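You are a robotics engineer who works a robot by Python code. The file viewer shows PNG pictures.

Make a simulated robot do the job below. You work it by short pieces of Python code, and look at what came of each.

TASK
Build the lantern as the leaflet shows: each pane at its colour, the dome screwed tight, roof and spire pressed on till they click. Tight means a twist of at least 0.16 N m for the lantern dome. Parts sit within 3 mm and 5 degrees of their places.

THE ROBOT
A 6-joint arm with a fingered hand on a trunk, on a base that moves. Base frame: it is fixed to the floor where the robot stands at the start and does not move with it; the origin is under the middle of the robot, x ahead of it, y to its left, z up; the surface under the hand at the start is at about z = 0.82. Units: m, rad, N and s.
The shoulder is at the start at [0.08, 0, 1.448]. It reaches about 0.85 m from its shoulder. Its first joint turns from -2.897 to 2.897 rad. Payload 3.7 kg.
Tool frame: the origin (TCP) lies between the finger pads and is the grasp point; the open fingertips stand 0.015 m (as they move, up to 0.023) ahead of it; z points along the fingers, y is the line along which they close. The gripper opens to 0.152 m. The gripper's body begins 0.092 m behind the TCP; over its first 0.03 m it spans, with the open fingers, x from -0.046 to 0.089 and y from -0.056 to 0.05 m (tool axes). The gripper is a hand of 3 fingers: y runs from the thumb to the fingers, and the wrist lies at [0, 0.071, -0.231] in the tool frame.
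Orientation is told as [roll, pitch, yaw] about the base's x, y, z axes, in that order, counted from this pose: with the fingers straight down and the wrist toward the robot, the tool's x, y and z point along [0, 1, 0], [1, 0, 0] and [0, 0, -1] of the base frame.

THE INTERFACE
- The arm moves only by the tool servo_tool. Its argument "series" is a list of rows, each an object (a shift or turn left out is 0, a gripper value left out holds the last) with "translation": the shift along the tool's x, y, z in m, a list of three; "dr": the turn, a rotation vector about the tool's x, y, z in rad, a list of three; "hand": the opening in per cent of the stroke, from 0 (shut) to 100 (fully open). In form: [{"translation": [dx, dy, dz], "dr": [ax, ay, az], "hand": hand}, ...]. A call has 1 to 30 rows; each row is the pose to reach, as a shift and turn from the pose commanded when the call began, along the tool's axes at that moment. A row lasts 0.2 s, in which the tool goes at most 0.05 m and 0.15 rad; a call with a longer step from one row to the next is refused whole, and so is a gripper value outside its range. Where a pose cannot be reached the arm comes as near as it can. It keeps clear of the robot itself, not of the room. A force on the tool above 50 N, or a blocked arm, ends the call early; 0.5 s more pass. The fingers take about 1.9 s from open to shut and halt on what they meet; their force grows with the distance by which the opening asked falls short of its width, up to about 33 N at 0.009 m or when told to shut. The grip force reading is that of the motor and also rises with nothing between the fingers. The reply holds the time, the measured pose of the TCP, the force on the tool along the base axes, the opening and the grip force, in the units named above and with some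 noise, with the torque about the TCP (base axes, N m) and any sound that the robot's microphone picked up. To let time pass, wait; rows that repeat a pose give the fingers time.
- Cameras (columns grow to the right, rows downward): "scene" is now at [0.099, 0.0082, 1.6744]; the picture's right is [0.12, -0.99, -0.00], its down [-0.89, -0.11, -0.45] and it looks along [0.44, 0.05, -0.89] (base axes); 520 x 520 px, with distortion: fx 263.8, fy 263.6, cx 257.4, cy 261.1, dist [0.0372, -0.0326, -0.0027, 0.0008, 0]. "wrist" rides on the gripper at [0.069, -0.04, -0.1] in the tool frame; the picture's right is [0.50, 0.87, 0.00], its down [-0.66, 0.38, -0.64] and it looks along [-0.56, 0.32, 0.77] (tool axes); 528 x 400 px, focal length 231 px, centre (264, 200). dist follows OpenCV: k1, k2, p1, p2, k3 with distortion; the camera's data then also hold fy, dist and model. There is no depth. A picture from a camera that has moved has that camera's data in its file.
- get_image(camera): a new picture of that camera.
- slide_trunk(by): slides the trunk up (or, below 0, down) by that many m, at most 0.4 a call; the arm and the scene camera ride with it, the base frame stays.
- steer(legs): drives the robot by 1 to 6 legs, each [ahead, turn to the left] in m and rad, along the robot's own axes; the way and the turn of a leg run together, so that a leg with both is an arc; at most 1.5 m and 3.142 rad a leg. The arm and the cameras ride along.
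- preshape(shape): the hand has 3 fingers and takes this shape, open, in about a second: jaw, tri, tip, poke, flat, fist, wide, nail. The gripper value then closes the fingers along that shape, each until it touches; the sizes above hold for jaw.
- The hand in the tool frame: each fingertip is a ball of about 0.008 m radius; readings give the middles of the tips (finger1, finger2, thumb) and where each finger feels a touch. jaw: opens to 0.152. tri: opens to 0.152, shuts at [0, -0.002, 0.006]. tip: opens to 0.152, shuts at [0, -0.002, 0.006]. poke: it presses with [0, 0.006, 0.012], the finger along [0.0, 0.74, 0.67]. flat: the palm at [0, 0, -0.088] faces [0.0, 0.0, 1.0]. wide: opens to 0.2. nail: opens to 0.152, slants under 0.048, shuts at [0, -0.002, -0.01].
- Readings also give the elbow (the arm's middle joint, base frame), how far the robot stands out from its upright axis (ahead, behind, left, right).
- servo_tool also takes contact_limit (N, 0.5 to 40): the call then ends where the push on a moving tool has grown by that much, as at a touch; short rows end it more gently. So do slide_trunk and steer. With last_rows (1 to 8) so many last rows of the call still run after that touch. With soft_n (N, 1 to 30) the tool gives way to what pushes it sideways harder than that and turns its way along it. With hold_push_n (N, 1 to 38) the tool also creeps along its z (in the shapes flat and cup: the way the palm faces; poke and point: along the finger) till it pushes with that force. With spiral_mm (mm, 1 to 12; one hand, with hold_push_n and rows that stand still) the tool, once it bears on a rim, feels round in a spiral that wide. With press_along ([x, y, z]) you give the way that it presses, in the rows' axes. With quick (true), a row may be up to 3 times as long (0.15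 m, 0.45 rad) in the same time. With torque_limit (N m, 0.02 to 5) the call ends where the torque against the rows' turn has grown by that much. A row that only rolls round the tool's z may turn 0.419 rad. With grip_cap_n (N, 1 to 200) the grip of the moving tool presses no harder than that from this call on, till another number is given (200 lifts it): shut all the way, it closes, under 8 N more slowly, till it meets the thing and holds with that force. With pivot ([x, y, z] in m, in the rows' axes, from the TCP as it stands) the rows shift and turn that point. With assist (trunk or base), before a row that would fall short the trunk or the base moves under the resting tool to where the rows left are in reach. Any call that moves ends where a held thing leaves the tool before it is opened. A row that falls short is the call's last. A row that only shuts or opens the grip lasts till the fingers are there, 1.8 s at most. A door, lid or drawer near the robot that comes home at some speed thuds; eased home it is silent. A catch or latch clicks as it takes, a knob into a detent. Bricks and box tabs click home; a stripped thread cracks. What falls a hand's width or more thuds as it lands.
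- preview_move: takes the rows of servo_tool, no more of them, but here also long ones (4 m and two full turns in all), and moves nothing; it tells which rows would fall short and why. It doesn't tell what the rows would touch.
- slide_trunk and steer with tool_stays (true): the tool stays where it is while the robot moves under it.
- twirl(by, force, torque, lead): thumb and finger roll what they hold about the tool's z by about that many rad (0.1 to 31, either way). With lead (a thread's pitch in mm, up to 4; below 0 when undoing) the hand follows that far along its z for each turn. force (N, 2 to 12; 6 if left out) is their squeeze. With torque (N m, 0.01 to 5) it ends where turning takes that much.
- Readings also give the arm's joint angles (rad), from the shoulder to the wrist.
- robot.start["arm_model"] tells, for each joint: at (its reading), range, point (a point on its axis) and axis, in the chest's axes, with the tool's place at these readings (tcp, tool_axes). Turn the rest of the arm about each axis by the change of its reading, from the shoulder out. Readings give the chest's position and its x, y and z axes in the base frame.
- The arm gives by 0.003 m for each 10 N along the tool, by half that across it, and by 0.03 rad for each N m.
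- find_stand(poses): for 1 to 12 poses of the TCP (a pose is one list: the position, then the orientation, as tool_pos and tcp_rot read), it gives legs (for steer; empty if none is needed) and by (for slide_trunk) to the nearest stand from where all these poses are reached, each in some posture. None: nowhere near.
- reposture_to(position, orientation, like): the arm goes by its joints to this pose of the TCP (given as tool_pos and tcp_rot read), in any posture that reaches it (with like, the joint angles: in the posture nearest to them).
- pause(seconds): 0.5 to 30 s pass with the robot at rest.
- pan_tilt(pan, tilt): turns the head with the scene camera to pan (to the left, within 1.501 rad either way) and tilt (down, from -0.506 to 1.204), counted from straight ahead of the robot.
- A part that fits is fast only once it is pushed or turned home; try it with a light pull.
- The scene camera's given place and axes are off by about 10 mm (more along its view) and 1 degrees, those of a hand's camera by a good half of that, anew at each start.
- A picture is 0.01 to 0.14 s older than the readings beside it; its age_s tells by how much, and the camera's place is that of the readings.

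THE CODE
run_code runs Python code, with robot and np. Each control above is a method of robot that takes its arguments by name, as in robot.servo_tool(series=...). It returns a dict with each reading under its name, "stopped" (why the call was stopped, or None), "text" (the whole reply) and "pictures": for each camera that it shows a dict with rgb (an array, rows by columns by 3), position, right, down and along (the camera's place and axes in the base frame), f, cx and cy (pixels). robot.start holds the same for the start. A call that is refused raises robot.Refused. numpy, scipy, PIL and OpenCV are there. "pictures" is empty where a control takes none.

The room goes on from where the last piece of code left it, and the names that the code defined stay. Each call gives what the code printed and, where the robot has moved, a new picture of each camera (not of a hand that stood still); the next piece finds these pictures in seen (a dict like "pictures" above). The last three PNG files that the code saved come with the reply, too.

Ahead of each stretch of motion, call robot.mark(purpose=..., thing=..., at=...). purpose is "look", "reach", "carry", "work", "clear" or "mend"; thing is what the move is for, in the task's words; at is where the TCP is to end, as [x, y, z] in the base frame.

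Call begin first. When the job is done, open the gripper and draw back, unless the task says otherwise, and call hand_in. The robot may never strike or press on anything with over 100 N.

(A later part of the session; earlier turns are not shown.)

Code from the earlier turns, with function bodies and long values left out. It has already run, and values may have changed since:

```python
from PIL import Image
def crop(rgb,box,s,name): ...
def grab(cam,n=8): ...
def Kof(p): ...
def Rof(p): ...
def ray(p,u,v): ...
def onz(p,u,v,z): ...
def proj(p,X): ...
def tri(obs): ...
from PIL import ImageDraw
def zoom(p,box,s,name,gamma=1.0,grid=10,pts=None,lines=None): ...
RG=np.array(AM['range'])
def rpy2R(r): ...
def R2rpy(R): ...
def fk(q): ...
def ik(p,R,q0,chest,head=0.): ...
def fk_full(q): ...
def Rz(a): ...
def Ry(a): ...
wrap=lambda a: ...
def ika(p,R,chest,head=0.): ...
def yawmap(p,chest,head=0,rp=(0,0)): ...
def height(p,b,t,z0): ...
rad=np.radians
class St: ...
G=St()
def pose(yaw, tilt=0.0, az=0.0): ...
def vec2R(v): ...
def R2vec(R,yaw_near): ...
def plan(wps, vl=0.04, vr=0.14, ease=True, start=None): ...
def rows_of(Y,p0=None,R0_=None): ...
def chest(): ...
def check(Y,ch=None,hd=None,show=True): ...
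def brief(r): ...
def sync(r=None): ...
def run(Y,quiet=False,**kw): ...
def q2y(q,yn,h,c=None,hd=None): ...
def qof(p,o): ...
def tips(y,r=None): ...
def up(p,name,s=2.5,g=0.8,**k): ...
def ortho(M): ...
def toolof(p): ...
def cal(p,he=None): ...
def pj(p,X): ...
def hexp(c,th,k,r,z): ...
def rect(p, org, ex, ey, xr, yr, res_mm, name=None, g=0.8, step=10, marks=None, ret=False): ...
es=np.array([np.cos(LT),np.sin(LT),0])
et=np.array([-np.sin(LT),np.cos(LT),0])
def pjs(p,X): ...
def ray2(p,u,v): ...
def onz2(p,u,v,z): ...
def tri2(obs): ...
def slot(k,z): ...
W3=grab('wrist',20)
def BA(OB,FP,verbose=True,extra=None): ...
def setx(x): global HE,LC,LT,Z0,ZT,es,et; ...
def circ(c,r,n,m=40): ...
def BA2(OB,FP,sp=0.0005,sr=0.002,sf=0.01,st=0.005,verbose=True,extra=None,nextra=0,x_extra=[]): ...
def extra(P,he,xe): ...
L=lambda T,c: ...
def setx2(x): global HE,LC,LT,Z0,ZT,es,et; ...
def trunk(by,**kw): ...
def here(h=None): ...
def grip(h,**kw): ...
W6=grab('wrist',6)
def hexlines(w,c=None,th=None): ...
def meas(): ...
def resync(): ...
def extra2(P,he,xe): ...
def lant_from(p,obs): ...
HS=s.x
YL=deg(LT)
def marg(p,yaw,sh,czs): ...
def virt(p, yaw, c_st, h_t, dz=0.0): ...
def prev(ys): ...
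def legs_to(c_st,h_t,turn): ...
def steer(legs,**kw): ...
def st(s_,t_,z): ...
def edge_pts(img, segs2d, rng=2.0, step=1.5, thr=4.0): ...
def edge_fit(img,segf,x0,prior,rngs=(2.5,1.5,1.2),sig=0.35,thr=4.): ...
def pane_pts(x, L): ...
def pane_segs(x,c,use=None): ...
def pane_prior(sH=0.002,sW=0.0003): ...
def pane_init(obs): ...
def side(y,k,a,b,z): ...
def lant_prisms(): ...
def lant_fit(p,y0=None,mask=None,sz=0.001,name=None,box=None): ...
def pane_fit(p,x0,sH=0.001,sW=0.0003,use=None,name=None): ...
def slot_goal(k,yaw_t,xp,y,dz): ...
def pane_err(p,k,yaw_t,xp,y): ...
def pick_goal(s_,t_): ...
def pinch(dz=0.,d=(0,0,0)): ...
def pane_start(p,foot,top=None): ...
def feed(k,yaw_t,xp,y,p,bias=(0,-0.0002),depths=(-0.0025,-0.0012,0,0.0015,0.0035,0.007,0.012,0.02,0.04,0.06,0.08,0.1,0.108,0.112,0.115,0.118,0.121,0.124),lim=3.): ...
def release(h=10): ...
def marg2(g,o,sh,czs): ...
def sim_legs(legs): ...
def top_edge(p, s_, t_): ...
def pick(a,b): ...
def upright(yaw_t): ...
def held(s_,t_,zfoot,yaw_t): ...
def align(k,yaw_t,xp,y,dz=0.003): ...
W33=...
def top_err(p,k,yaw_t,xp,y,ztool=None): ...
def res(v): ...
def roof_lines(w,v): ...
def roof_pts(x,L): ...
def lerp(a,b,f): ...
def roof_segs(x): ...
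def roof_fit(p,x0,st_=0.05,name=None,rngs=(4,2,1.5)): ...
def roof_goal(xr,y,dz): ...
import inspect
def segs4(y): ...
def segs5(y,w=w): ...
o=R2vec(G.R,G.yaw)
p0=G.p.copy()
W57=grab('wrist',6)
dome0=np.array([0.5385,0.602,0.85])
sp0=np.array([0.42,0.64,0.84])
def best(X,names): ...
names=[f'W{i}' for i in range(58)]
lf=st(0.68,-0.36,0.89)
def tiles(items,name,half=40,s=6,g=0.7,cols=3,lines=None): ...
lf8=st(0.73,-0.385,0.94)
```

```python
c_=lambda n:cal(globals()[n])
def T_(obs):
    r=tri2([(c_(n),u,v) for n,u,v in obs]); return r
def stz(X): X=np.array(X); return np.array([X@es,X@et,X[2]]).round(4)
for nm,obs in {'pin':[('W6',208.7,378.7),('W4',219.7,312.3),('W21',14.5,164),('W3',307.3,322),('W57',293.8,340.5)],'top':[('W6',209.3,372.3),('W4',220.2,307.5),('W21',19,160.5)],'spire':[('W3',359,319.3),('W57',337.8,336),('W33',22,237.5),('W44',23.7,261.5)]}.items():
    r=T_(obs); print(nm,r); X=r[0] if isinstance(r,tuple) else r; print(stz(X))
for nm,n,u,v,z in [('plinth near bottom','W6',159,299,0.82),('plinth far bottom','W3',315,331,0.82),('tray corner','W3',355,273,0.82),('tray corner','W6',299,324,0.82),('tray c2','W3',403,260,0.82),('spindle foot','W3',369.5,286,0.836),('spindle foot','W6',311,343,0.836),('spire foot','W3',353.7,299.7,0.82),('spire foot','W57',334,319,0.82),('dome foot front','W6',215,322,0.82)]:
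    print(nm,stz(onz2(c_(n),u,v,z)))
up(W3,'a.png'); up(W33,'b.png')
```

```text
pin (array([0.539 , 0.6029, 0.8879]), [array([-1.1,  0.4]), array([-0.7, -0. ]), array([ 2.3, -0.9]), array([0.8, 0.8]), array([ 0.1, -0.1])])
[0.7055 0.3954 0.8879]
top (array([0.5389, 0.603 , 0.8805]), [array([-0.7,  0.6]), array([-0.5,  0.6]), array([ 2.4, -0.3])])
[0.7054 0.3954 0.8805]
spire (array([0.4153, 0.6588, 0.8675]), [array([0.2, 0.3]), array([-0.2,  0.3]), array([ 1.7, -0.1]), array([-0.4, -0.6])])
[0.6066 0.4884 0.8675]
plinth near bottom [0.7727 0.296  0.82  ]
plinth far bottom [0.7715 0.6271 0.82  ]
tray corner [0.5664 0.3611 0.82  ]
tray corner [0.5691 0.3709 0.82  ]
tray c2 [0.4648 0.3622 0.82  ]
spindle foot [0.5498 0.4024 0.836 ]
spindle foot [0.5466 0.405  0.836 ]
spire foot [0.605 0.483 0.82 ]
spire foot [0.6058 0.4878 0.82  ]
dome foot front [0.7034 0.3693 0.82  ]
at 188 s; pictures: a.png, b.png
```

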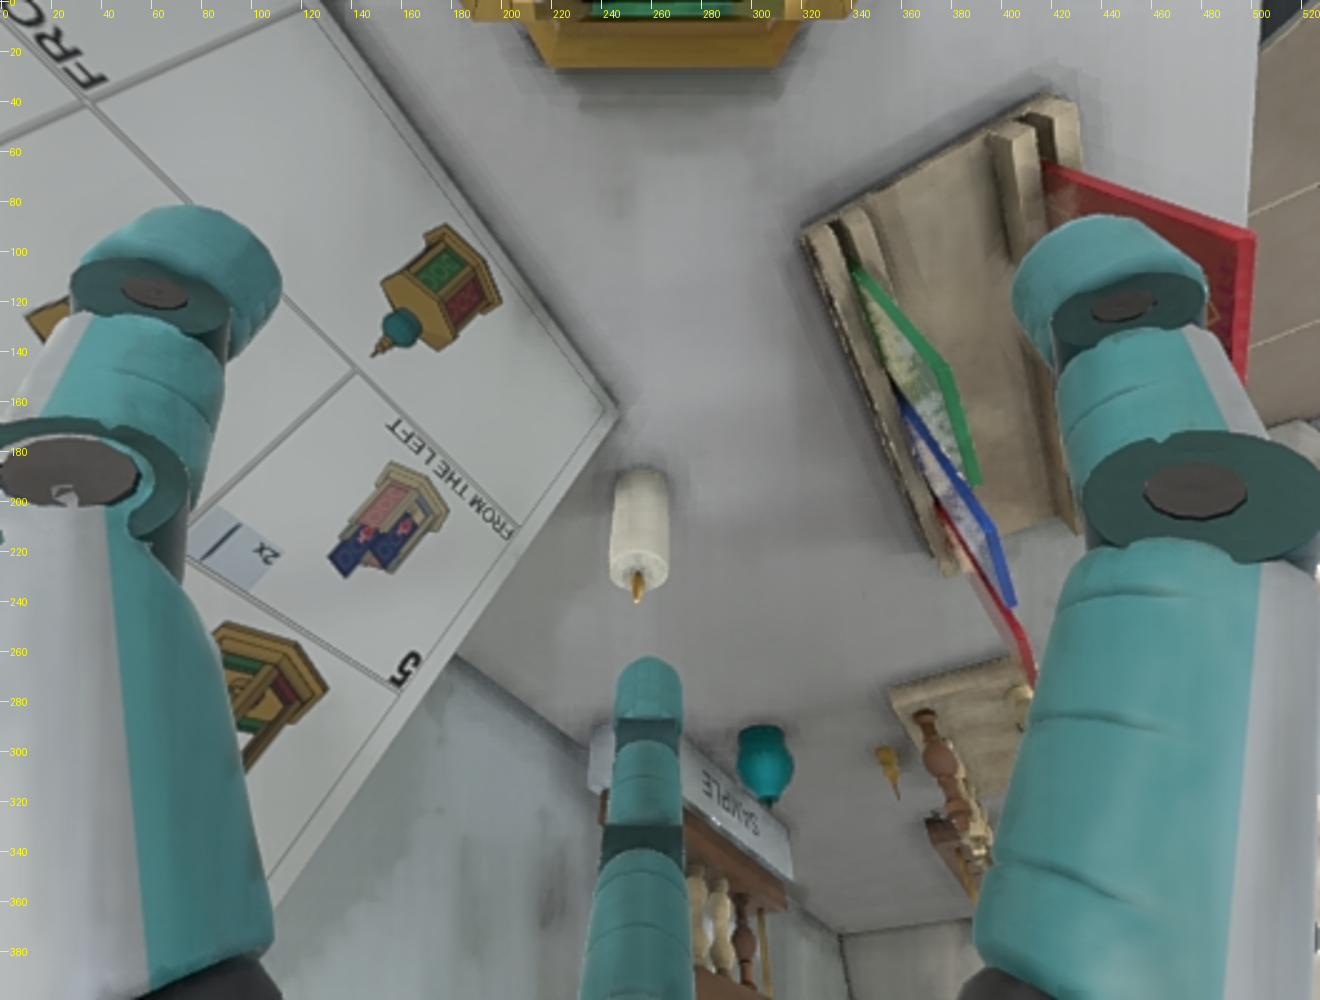

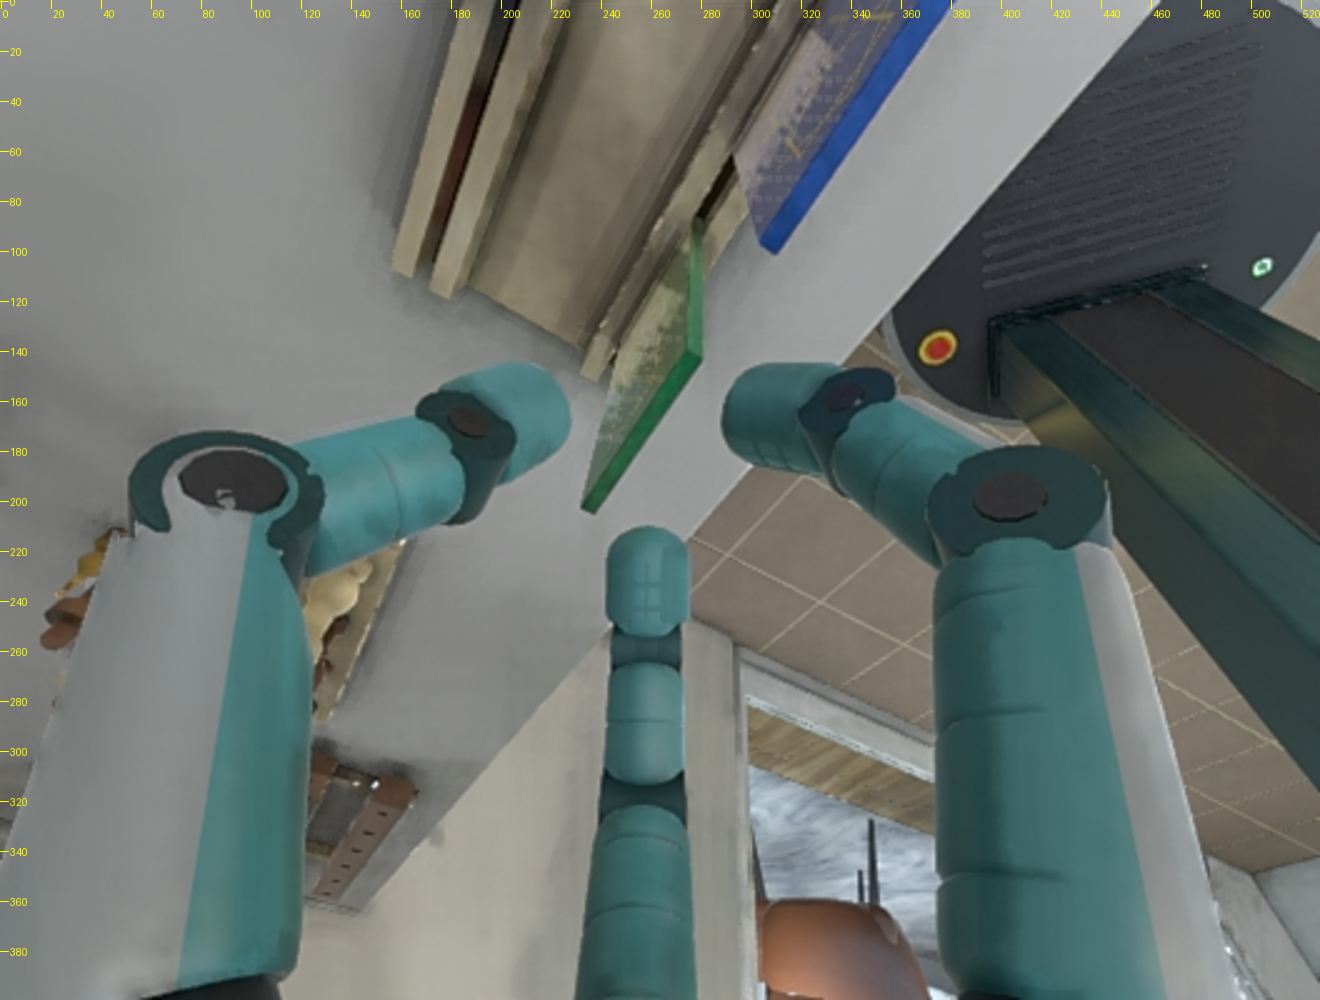

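```python
DOME=np.array([0.539,0.6029]); SP=np.array([0.4153,0.6585]); LN=np.array([0.5143,-0.0285])
def mg(p,psi,sh,cz,h_t=0.):
    h=rad(h_t+YL); c=st(sh[0],sh[1],cz)-0.0799*np.array([np.cos(h),np.sin(h),0])
    so=ika(p,vec2R([psi+YL,0,0]),c,h)
    if not so: return -9
    q=so[0][0]
    if q[6]>0: return -9
    return min(q[5]-RG[5,0],q[6]-RG[6,0],q[3]-0.45,RG[4,1]-abs(q[4]))
res=[]
for s_ in (0.13,0.16,0.19,0.22):
  for t_ in (0.15,0.2,0.25,0.3,0.35):
    for cz in (1.36,1.41,1.445,1.475):
        sh=(s_,t_)
        md=min(mg(np.r_[DOME,z],120,sh,cz) for z in (0.856,0.95))
        ms=min(mg(np.r_[SP,z],180,sh,cz) for z in (0.838,0.95))
        ok=[psi for psi in range(-120,200,5) if min(mg(np.r_[LN,z],psi,sh,cz) for z in (1.035,1.05))>0.05]
        ok2=[psi for psi in range(-120,200,5) if mg(np.r_[LN,1.1],psi,sh,cz)>0.05]
        if md>-0.05 and ms>-0.05: print(sh,cz,round(md,2),round(ms,2),(min(ok),max(ok),len(ok)) if ok else None,(min(ok2),max(ok2)) if ok2 else None)
print(RG)
```

```text
(0.16, 0.3) 1.36 0.1 0.25 (35, 110, 16) (25, 110)
(0.16, 0.35) 1.36 0.29 0.15 (65, 110, 10) (60, 105)
(0.19, 0.25) 1.36 0.27 0.36 (50, 105, 12) (60, 105)
(0.19, 0.3) 1.36 0.29 0.26 (15, 105, 19) (40, 105)
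(0.19, 0.3) 1.41 0.1 0.31 (25, 105, 17) (15, 105)
(0.19, 0.35) 1.36 0.32 0.16 (50, 105, 12) (45, 105)
(0.19, 0.35) 1.41 0.29 0.2 (60, 105, 10) (50, 105)
(0.22, 0.2) 1.36 0.2 0.43 (70, 105, 8) (105, 105)
(0.22, 0.25) 1.36 0.2 0.37 (50, 105, 12) (65, 100)
(0.22, 0.25) 1.41 0.24 0.44 (40, 105, 14) (50, 105)
(0.22, 0.3) 1.36 0.22 0.27 (30, 105, 16) (45, 100)
(0.22, 0.3) 1.41 0.34 0.33 (10, 105, 20) (30, 105)
(0.22, 0.3) 1.445 0.17 0.38 (20, 105, 18) (20, 105)
(0.22, 0.35) 1.36 0.25 0.17 (35, 100, 14) (30, 100)
(0.22, 0.35) 1.41 0.38 0.22 (45, 105, 13) (35, 100)
(0.22, 0.35) 1.445 0.33 0.25 (55, 105, 11) (40, 100)
(0.22, 0.35) 1.475 -0.01 0.28 (65, 105, 9) (45, 105)
[[-2.8623  2.8623]
 [-1.1519  2.1642]
 [ 0.      0.    ]
 [ 0.0349  2.5656]
 [-2.8623  2.8623]
 [-2.0071  0.9599]
 [-3.002   3.002 ]]
at 188 s; pictures: none, as the robot has not moved
```

```python
for sh in [(0.2,0.28),(0.21,0.28),(0.21,0.29),(0.2,0.3),(0.22,0.28)]:
  for cz in (1.37,1.39,1.41):
        md=min(mg(np.r_[DOME,z],120,sh,cz) for z in (0.856,0.95)); md2=min(mg(np.r_[DOME,z],135,sh,cz) for z in (0.856,0.95))
        ms=min(mg(np.r_[SP,z],180,sh,cz) for z in (0.838,0.95))
        ok=[psi for psi in range(-120,200,5) if min(mg(np.r_[LN,z],psi,sh,cz) for z in (1.035,1.05))>0.05]
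        print(sh,cz,round(md,2),round(md2,2),round(ms,2),(min(ok),max(ok),len(ok)) if ok else None)
for hf in (30,40,50):
    c=np.array([0.21,0.285])-0.08*np.array([np.cos(rad(hf)),np.sin(rad(hf))])
    legs=legs_to(c,hf,0); print(hf,c.round(3),np.round(legs,3))
    for psi in (20,60,100):
        y=virt(np.r_[LN,1.04],psi+YL,c,hf); print('   ',psi,prev(np.array([y]))[:260].replace('\n',' '))
    for hv,psi in [((0.58,0.03),120),((0.57,0.0),120),((0.56,-0.03),115)]:
        m=[]
        for f in np.linspace(0,1,8):
            s_,c2,h2=sim_legs([[0,legs[0][1]*f]]); m.append(mg(st(*hv,1.06),psi,s_,1.41))
        for f in np.linspace(0,1,8):
            s_,c2,h2=sim_legs([legs[0],[legs[1][0]*f,legs[1][1]*f]]); m.append(mg(st(*hv,1.06),psi,s_,1.41))
        print('   ',hv,np.round(m,2))
```

```text
(0.2, 0.28) 1.37 0.28 0.4 0.31 (35, 105, 15)
(0.2, 0.28) 1.39 0.31 0.45 0.34 (30, 105, 16)
(0.2, 0.28) 1.41 0.15 0.36 0.36 (20, 105, 18)
(0.21, 0.28) 1.37 0.26 0.37 0.32 (35, 105, 15)
(0.21, 0.28) 1.39 0.31 0.43 0.34 (30, 105, 16)
(0.21, 0.28) 1.41 0.27 0.45 0.37 (25, 105, 17)
(0.21, 0.29) 1.37 0.26 0.38 0.3 (30, 105, 16)
(0.21, 0.29) 1.39 0.31 0.43 0.32 (25, 105, 17)
(0.21, 0.29) 1.41 0.31 0.48 0.35 (15, 105, 19)
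(0.2, 0.3) 1.37 0.29 0.41 0.27 (20, 105, 18)
(0.2, 0.3) 1.39 0.34 0.46 0.3 (15, 105, 19)
(0.2, 0.3) 1.41 0.24 0.42 0.32 (20, 105, 18)
(0.22, 0.28) 1.37 0.23 0.35 0.33 (40, 105, 14)
(0.22, 0.28) 1.39 0.28 0.4 0.35 (30, 105, 16)
(0.22, 0.28) 1.41 0.33 0.46 0.38 (25, 105, 17)
30 [0.141 0.245] [[ 0.     2.365]
 [ 0.362 -1.122]]
    20 would fall short: row 1 (row 1: joint 5 at its end (1 is at the shoulder); short by 0.736 m and 2.548 rad; another posture of the arm reaches the last pose; with assist the robot looks for a place from which the rows are in reach) 
    60 would fall short: row 1 (row 1: joint 5 at its end (1 is at the shoulder); short by 0.698 m and 1.868 rad; another posture of the arm reaches the last pose; with assist the robot looks for a place from which the rows are in reach) 
    100 would fall short: row 1 (row 1: joint 3 at its end (1 is at the shoulder); short by 0.532 m and 0.977 rad; another posture of the arm reaches the last pose; with assist the robot looks for a place from which the rows are in reach) 
    (0.58, 0.03) [0.23 0.18 0.17 0.19 0.23 0.3  0.39 0.31 0.31 0.48 0.45 0.41 0.38 0.34 0.29 0.21]
    (0.57, 0.0) [0.19 0.16 0.16 0.18 0.23 0.29 0.37 0.45 0.45 0.47 0.45 0.43 0.4  0.35 0.26 0.16]
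    (0.56, -0.03) [0.14 0.11 0.11 0.14 0.19 0.25 0.33 0.43 0.43 0.44 0.43 0.42 0.4  0.37 0.28 0.19]
40 [0.149 0.234] [[ 0.     2.116]
 [ 0.344 -0.699]]
    20 would fall short: row 1 (row 1: joint 6 at its end (1 is at the shoulder); short by 0.763 m and 2.618 rad; another posture of the arm reaches the last pose; with assist the robot looks for a place from which the rows are in reach) 
    60 would fall short: row 1 (row 1: joint 5 at its end (1 is at the shoulder); short by 0.762 m and 2.094 rad; another posture of the arm reaches the last pose; with assist the robot looks for a place from which the rows are in reach) 
    100 would fall short: row 1 (row 1: joint 5 at its end (1 is at the shoulder); short by 0.679 m and 1.344 rad; another posture of the arm reaches the last pose; with assist the robot looks for a place from which the rows are in reach) 
    (0.58, 0.03) [0.23 0.18 0.17 0.18 0.21 0.26 0.33 0.42 0.42 0.38 0.35 0.33 0.31 0.29 0.27 0.21]
    (0.57, 0.0) [0.19 0.16 0.16 0.17 0.2  0.25 0.32 0.4  0.4  0.38 0.36 0.34 0.33 0.31 0.25 0.16]
    (0.56, -0.03) [0.14 0.11 0.11 0.13 0.17 0.22 0.28 0.36 0.36 0.35 0.34 0.33 0.33 0.32 0.28 0.19]
50 [0.159 0.224] [[ 0.     1.861]
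 [ 0.335 -0.27 ]]
    20 would fall short: row 1 (row 1: joint 6 at its end (1 is at the shoulder); short by 0.778 m and 2.443 rad; another posture of the arm reaches the last pose; with assist the robot looks for a place from which the rows are in reach) 
    60 would fall short: row 1 (row 1: joint 5 at its end (1 is at the shoulder); short by 0.816 m and 2.304 rad; another posture of the arm reaches the last pose; with assist the robot looks for a place from which the rows are in reach) 
    100 would fall short: row 1 (row 1: joint 5 at its end (1 is at the shoulder); short by 0.783 m and 1.623 rad; another posture of the arm reaches the last pose; with assist the robot looks for a place from which the rows are in reach) 
    (0.58, 0.03) [0.23 0.19 0.17 0.17 0.19 0.23 0.28 0.34 0.34 0.3  0.27 0.26 0.25 0.24 0.24 0.21]
    (0.57, 0.0) [0.19 0.17 0.15 0.16 0.19 0.22 0.27 0.33 0.33 0.3  0.28 0.27 0.26 0.26 0.25 0.16]
    (0.56, -0.03) [0.14 0.12 0.11 0.12 0.15 0.19 0.23 0.29 0.29 0.27 0.26 0.26 0.26 0.27 0.27 0.19]
at 188 s; pictures: scene, wrist
```

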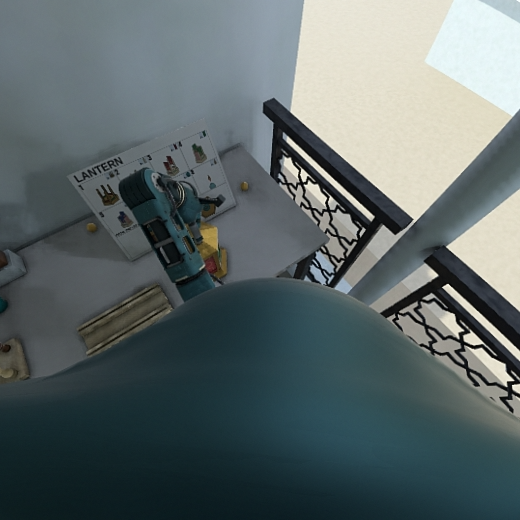

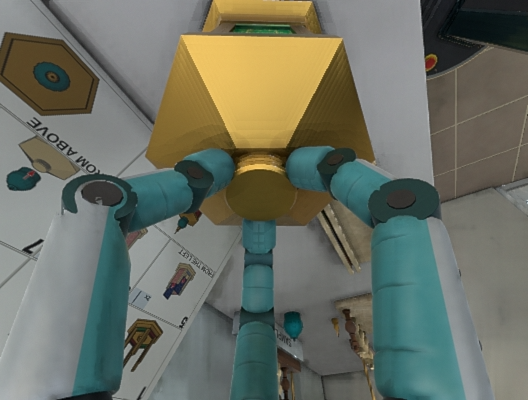

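```python
def arc_to(y,n=10):
    c,h=chest(); sh=c[:2]+0.08*np.array([np.cos(h),np.sin(h)])
    a0=np.arctan2(*(G.p[:2]-sh)[::-1]); a1=np.arctan2(*(y[:2]-sh)[::-1]); a1=a0+wrap(a1-a0)
    r0=np.linalg.norm(G.p[:2]-sh); r1=np.linalg.norm(y[:2]-sh)
    return [np.r_[sh+(r0+(r1-r0)*f)*np.array([np.cos(a0+(a1-a0)*f),np.sin(a0+(a1-a0)*f)]),G.p[2]+(y[2]-G.p[2])*f,G.yaw+(y[3]-G.yaw)*f,0,0,30] for f in np.linspace(0,1,n+1)[1:]]
for hf in (20,30,40,50):
    c=np.array([0.21,0.285])-0.08*np.array([np.cos(rad(hf)),np.sin(rad(hf))])
    y=virt(np.r_[LN,1.04],100+YL,c,hf)
    Y=arc_to(y)+[virt(np.r_[LN,1.04],psi+YL,c,hf) for psi in (80,60,40,30,20,10)]
    print(hf,prev(np.array(Y))[:400].replace('\n',' '))
```

```text
20 every row is in reach 
30 would fall short: row 16 (row 16: joint 6 at its end (1 is at the shoulder); short by 0.002 m and 4.52 rad; another posture of the arm reaches the last pose; with assist the robot looks for a place from which the rows are in reach) 
40 would fall short: row 15 (row 15: joint 6 at its end (1 is at the shoulder); short by 0.002 m and 4.695 rad; another posture of the arm reaches the last pose; with assist the robot looks for a place from which the rows are in reach) 
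50 would fall short: row 14 (row 14: joint 6 at its end (1 is at the shoulder); short by 0.001 m and 4.852 rad; another posture of the arm reaches the last pose; with assist the robot looks for a place from which the rows are in reach)
at 188 s; pictures: scene, wrist
```

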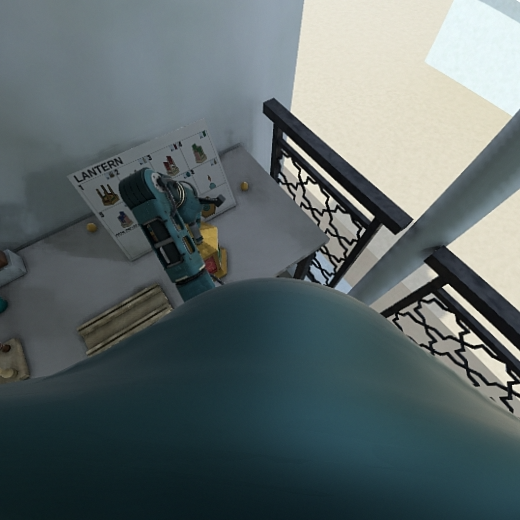

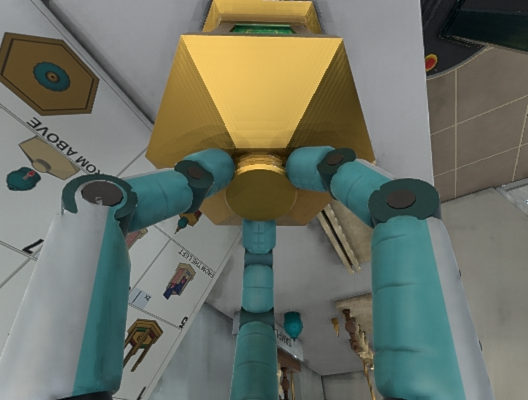

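```python
pr=p0.copy()
robot.mark(purpose='clear',thing='roof',at=(pr+[0,0,0.03]).tolist())
r=run(np.array([np.r_[pr-[0,0,0.0005],o,36]]),quiet=False)
hv=st(0.575,0.015,1.06)
Y=plan([(pr+[0,0,0.022],139,40),(pr+[0.006,0.045,0.043],139,48),(hv,139,60)])
print(check(Y,show=False),prev(Y)); print(Y.round(3))
```

```text
stopped : None | t : 188.7 | tool_pos : [0.5159, -0.0314, 1.0132] | tcp_rot : [-0.005, -0.017, 2.436] | ft_force : [0.3, -0.2, 0.9] | wrist_torque : [0.01, 0.0, -0.01] | gripper_width : 0.0418 | grip_force : 0.0 | fingertips : [[0.0244, 0.0152, 0.0056], [-0.0258, 0.0142, 0.0069], [-0.0004, -0.0279, 0.0061]] | joint angles : [-0.646, 0.431, 0.0, 1.789, -0.552, -1.754, -2.409] | joints allow a turn about the tool's z of : [0.524, -0.698] | trunk travel left (down, up) : [-0.77, 0.07] | robot x, y, heading : [-0.0001, -0.0612, -0.384] | chest position : [-0.0007, -0.061, 1.4092] | 
err mm [ 0.1 -1.6  0.4]
0.1321913830036039 every row is in reach

[[  0.516  -0.03    1.031 139.063  -0.061   0.095  38.963]
 [  0.519  -0.005   1.052 139.      0.      0.     45.543]
 [  0.523   0.03    1.057 139.      0.      0.     49.525]
 [  0.527   0.065   1.058 139.      0.      0.     53.044]
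 [  0.531   0.101   1.059 139.      0.      0.     56.037]
 [  0.534   0.137   1.06  139.      0.      0.     58.295]
 [  0.537   0.172   1.06  139.      0.      0.     59.652]
 [  0.538   0.192   1.06  139.      0.      0.     59.965]
 [  0.539   0.201   1.06  139.      0.      0.     60.   ]]
at 189 s; pictures: scene, wrist
```

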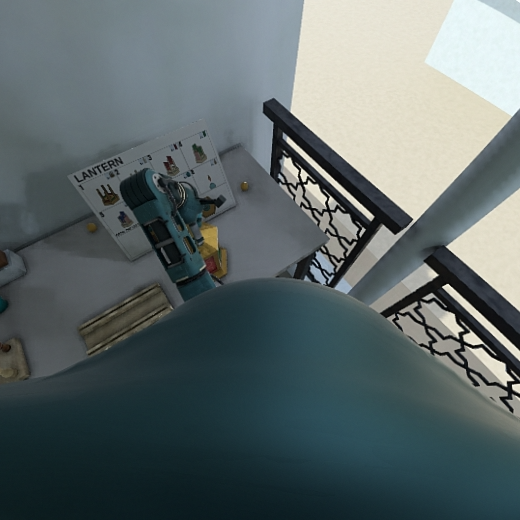

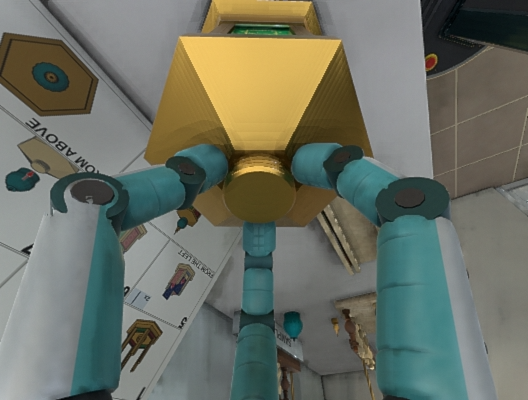

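```python
Y1=np.array([np.r_[pr+[0,0,0.008],139.2,0,0,42],np.r_[pr+[0,0,0.024],139,0,0,48]])
Y2=plan([(pr+[0.003,0.03,0.043],139,54),(hv,139,70)],start=Y1[-1])
Y=np.vstack([Y1,Y2]); print(Y.round(3))
robot.mark(purpose='reach',thing='dome',at=[float(DOME[0]),float(DOME[1]),0.856])
r=run(Y)
r=robot.preshape(shape='tip'); G.last=r; G.h=100; brief(r)
W58=grab('wrist',6); up(W58,'a.png')
```

```text
[[  0.516  -0.03    1.021 139.2     0.      0.     42.   ]
 [  0.516  -0.03    1.037 139.      0.      0.     48.   ]
 [  0.517  -0.015   1.049 139.      0.      0.     51.261]
 [  0.521   0.021   1.057 139.      0.      0.     56.636]
 [  0.525   0.058   1.058 139.      0.      0.     61.158]
 [  0.528   0.096   1.059 139.      0.      0.     64.956]
 [  0.532   0.133   1.06  139.      0.      0.     67.791]
 [  0.536   0.171   1.06  139.      0.      0.     69.502]
 [  0.538   0.191   1.06  139.      0.      0.     69.93 ]
 [  0.539   0.201   1.06  139.      0.      0.     70.   ]]
stopped : None | t : 191.3 | tool_pos : [0.5396, 0.2002, 1.0602] | tcp_rot : [0.0, -0.005, 2.425] | ft_force : [-0.1, 0.4, 0.5] | wrist_torque : [0.0, -0.01, -0.01] | gripper_width : 0.105 | grip_force : 0.0 | fingertips : [[0.0532, 0.0299, 0.0063], [-0.0516, 0.0305, 0.0066], [-0.0002, -0.0619, 0.0059]] | joint angles : [-1.07, 0.86, 0.0, 1.145, -0.702, -1.798, -1.981] | joints allow a turn about the tool's z of : [0.524, -1.047] | trunk travel left (down, up) : [-0.77, 0.07] | robot x, y, heading : [-0.0001, -0.0612, -0.384] | chest position : [-0.001, -0.0608, 1.4092] | 
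err mm [ 0.6 -0.6  0.2]
stopped : None | t : 192.2 | tool_pos : [0.5398, 0.2, 1.0603] | tcp_rot : [-0.002, -0.005, 2.427] | ft_force : [0.6, 0.1, 0.5] | wrist_torque : [0.0, 0.03, -0.01] | gripper_width : 0.147 | grip_force : 0.0 | fingertips : [[0.074, 0.0411, 0.0052], [-0.0738, 0.0419, 0.0054], [0.0001, -0.0839, 0.0058]] | joint angles : [-1.07, 0.859, 0.0, 1.148, -0.702, -1.798, -1.981] | trunk travel left (down, up) : [-0.77, 0.07] | robot x, y, heading : [-0.0001, -0.0612, -0.384] | chest position : [-0.0009, -0.0609, 1.4092] |
at 192 s; pictures: scene, wrist, a.png
```

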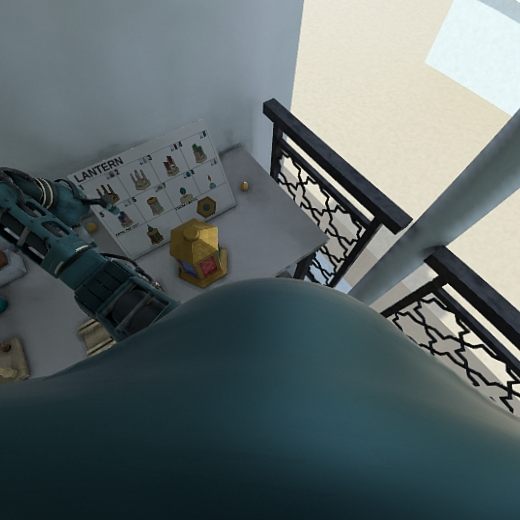

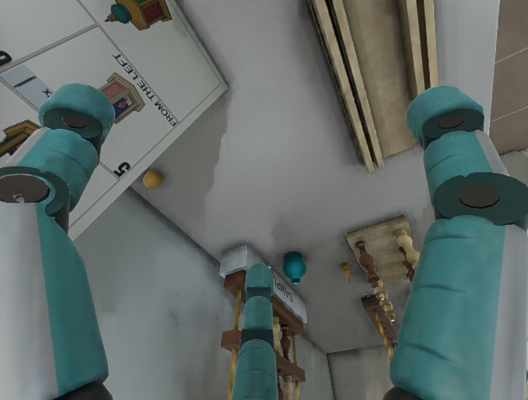

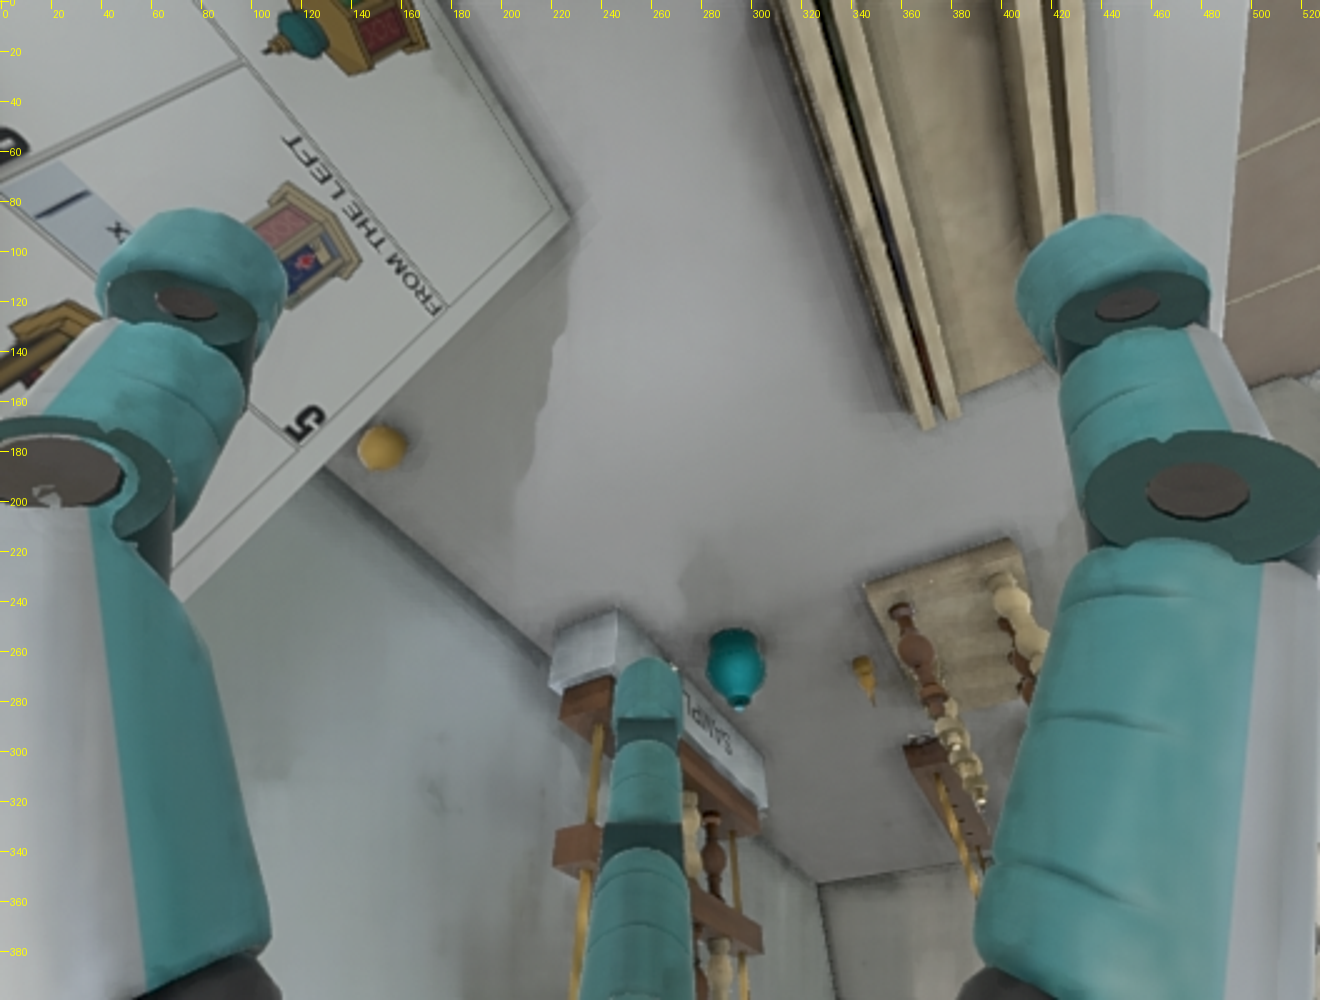

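```python
hf=42; c=np.array([0.212,0.285])-0.08*np.array([np.cos(rad(hf)),np.sin(rad(hf))])
legs=legs_to(c,hf,0); print(legs,sim_legs(legs))
r=steer(legs,tool_stays=True)
W59=grab('wrist',6); S7=grab('scene',6); up(S7,'a.png')
```

```text
[[0.0, 2.047039169653143], [0.34174226251650974, -0.5952100989587379]] (array([0.212, 0.285]), array([0.0692, 0.2684]), np.float64(1.0635608350507342))
t: 215.6
tool_pos: [0.5351, 0.1881, 1.061]
tcp_rot: [-0.004, -0.004, 2.432]
ft_force: [0.4, 0.4, 0.4]
wrist_torque: [0.0, -0.02, 0.0]
gripper_width: 0.1519
grip_force: 0.1
shape: tip
fingertips: [[0.0731, 0.0417, 0.0058], [-0.0735, 0.042, 0.0058], [0.0001, -0.0839, 0.0058]]
joint angles: [1.257, 0.433, 0.0, 2.007, -0.304, -1.791, -2.833]
elbow: [0.2904, 0.2772, 1.1143]
trunk travel left (down, up): [-0.77, 0.07]
robot x, y, heading: [0.0806, 0.2511, 1.023]
stands out: [0.275, 0.268, 0.304, 0.516]
chest position: [0.0796, 0.2515, 1.4104]
chest axes: [[0.5224, 0.8527, 0.0002], [-0.8527, 0.5224, 0.0001], [0.0, -0.0002, 1.0]]
head pan, tilt: [0.12, 1.107]
centre s,t 0.1569126221812389 0.21205385872510735 heading_t 39.569059347636944 shoulder s,t 0.2185812101594935 0.26301448329710675
at 216 s; pictures: scene, wrist, a.png
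```

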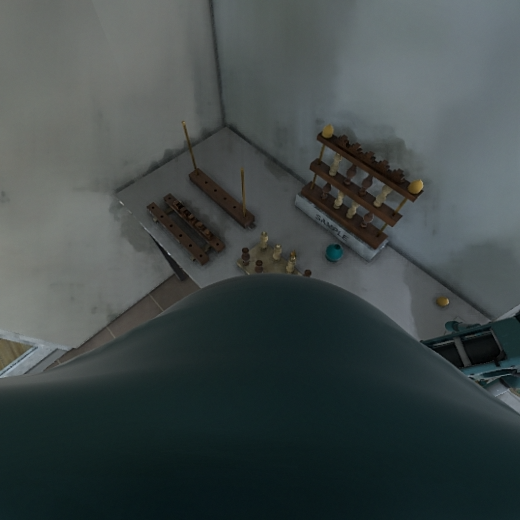

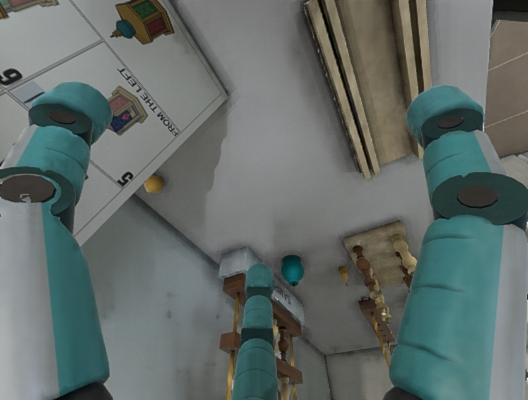

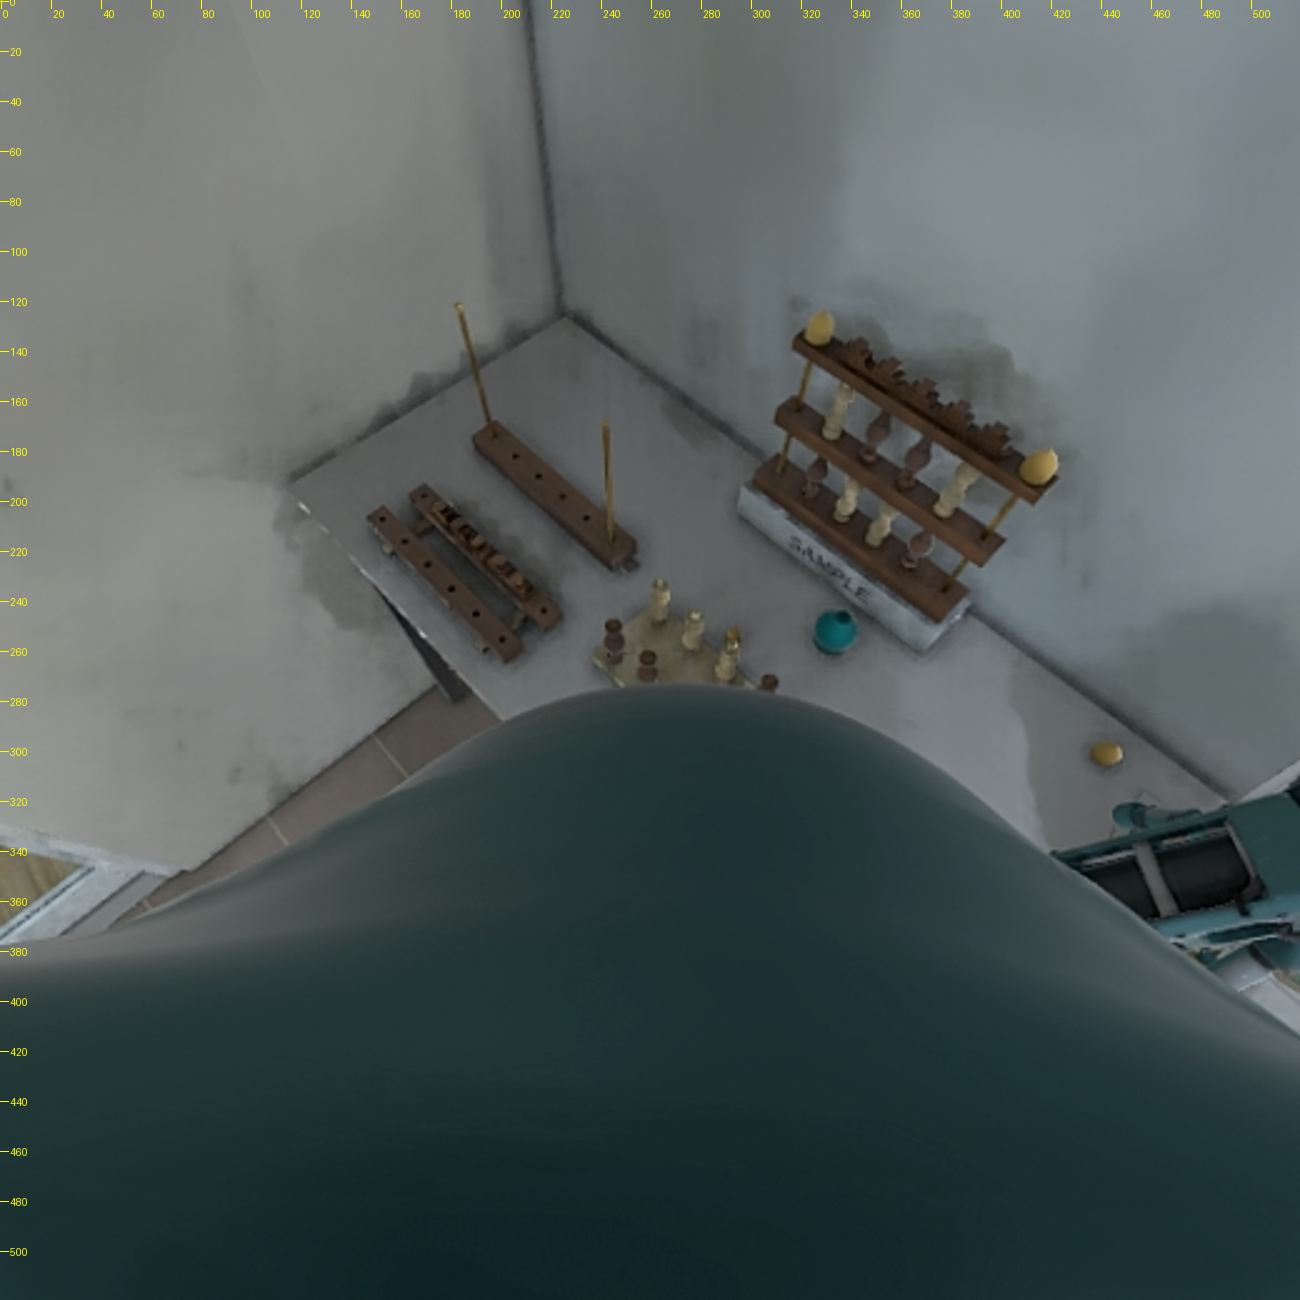

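```python
zoom(S7,(225,200,385,300),8,'a.png',0.7)
zoom(W59,(270,210,430,340),8,'b.png',0.7)
S7c=cal(S7,HS)
def sp(X): return proj(S7c,np.atleast_2d(X))-0.5
print(sp(np.r_[DOME,0.8805]),sp(np.r_[SP,0.8675]),pj(cal(W59),np.array([np.r_[DOME,0.888],np.r_[SP,0.8675]])))
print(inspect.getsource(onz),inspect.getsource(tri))
```

```text
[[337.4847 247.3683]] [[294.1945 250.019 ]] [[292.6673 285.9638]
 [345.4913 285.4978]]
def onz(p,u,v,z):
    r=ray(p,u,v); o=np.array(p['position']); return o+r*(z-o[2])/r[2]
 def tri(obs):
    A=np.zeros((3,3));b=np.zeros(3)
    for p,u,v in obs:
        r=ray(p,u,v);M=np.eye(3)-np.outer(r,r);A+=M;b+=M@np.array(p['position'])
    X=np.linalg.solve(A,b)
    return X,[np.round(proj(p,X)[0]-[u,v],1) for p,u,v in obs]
at 216 s; pictures: a.png, b.png
```

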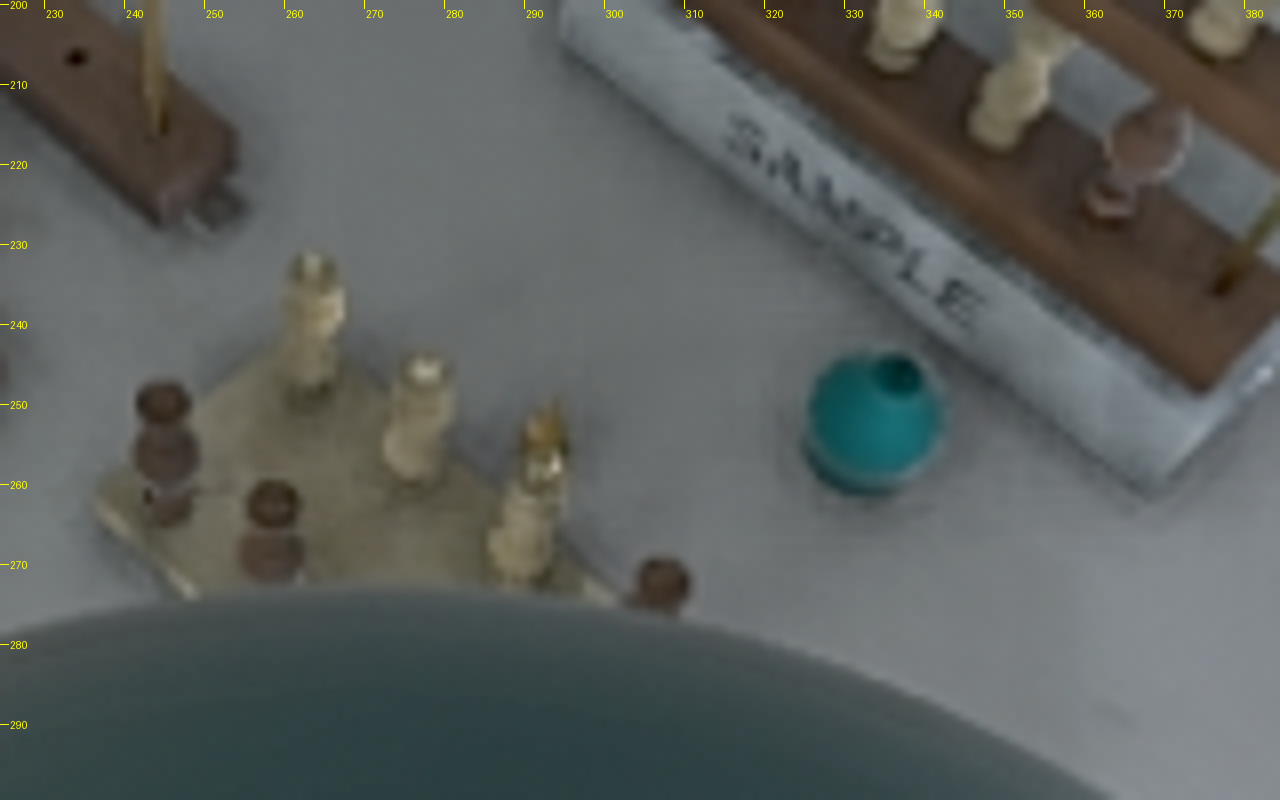

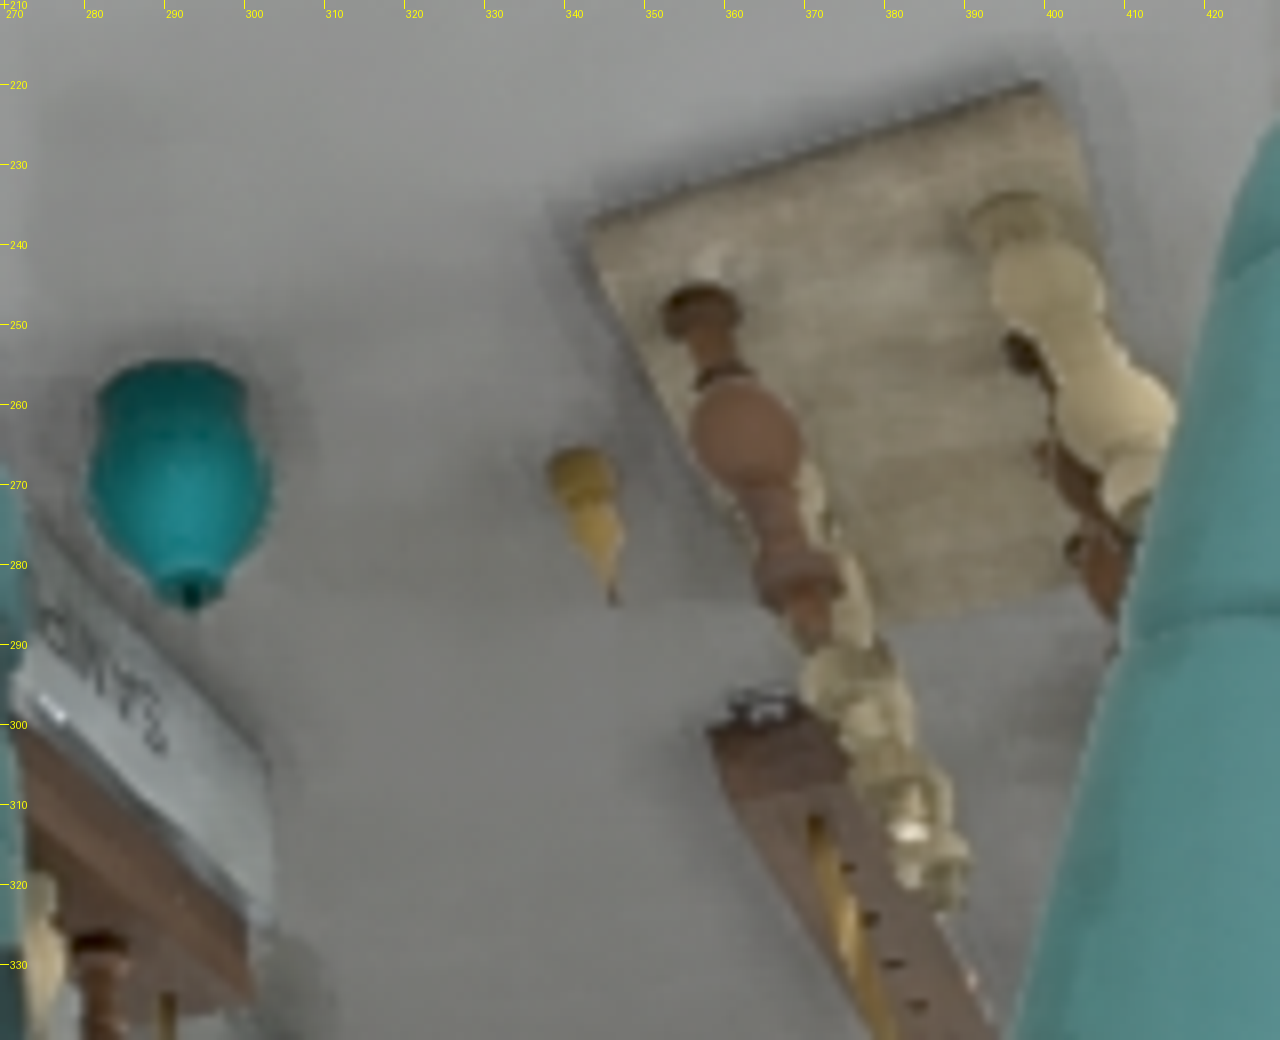

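```python
w59=cal(W59)
X,e=tri2([(S7c,307.3,272.3),(w59,371,288)]); print(stz(X),e); zt=X[2]
for uv in [(292.5,258),(277.5,245.5),(263.3,232.7),(244.7,249.7),(258.5,262.3)]: print(stz(onz2(S7c,*uv,zt)))
for uv in [(368.5,261),(295,205)]: print('plinth',stz(onz2(S7c,*uv,0.82)))
def ons(p,u,v,s):
    r=ray(p,u+.5,v+.5); o=np.array(p['position']); return o+r*(s-o@es)/(r@es)
for uv in [(375,247),(392,224),(413,199),(317,137),(415,186),(368,255)]: print('sample',stz(ons(S7c,*uv,0.785)))
X,e=tri2([(S7c,377,235.5),(cal(W58),239,289)]); print('rod foot',stz(X),e)
X,e=tri2([(S7c,243.7,216),(w59,371.3,311.5)]); print('rod2 foot',stz(X),e, stz(ons(S7c,242,169,X@es)))
# margins along the approach
sh=(0.2186,0.263)
for psi in (110,120,130,140): print(psi,[round(mg(np.r_[DOME,z],psi,sh,1.41),2) for z in (0.85,0.9,0.95,1.0,1.05)])
for psi in (160,170,180,190): print(psi,[round(mg(np.r_[SP,z],psi,sh,1.41),2) for z in (0.835,0.9,0.95,1.0,1.05)])
for cz in (1.41,1.44,1.47):
  for z in (1.04,1.07,1.11): 
    ok=[psi for psi in range(-120,200,2) if mg(np.r_[LN,z],psi,sh,cz)>0.04]; print(cz,z,min(ok),max(ok))
```

```text
[0.5481 0.3959 0.9319] [array([ 0.1, -0.2]), array([ 0.2, -0.2])]
[0.5511 0.4555 0.9319]
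[0.55   0.5147 0.9319]
[0.5513 0.576  0.9319]
[0.4702 0.5721 0.9319]
[0.4705 0.5141 0.9319]
plinth [0.7769 0.3006 0.82  ]
plinth [0.7749 0.6293 0.82  ]
sample [0.785  0.3134 0.8885]
sample [0.785  0.3172 1.0103]
sample [0.785  0.3158 1.1148]
sample [0.785  0.6113 1.1162]
sample [0.785  0.3302 1.1472]
sample [0.785  0.3145 0.8334]
rod foot [0.8131 0.3322 0.9044] [array([ 0.2, -0.2]), array([ 0.3, -0.3])]
rod2 foot [0.5878 0.7093 0.8491] [array([-0.2,  0.3]), array([-0.3,  0.3])] [0.5878 0.7011 1.0737]
110 [np.float64(0.05), np.float64(0.4), np.float64(0.25), np.float64(0.13), np.float64(0.02)]
120 [np.float64(0.24), np.float64(0.48), np.float64(0.33), np.float64(0.21), np.float64(0.1)]
130 [np.float64(0.37), np.float64(0.56), np.float64(0.41), np.float64(0.29), np.float64(0.17)]
140 [np.float64(0.47), np.float64(0.64), np.float64(0.49), np.float64(0.36), np.float64(0.24)]
160 [np.float64(0.78), np.float64(0.58), np.float64(0.43), np.float64(0.29), np.float64(0.15)]
170 [np.float64(0.79), np.float64(0.66), np.float64(0.5), np.float64(0.35), np.float64(0.21)]
180 [np.float64(0.59), np.float64(0.48), np.float64(0.41), np.float64(0.35), np.float64(0.25)]
190 [np.float64(0.36), np.float64(0.28), np.float64(0.23), np.float64(0.19), np.float64(0.15)]
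1.41 1.04 28 108
1.41 1.07 36 106
1.41 1.11 46 106
1.44 1.04 18 108
1.44 1.07 28 108
1.44 1.11 38 106
1.47 1.04 -4 110
1.47 1.07 18 108
1.47 1.11 30 108
at 216 s; pictures: none, as the robot has not moved
```

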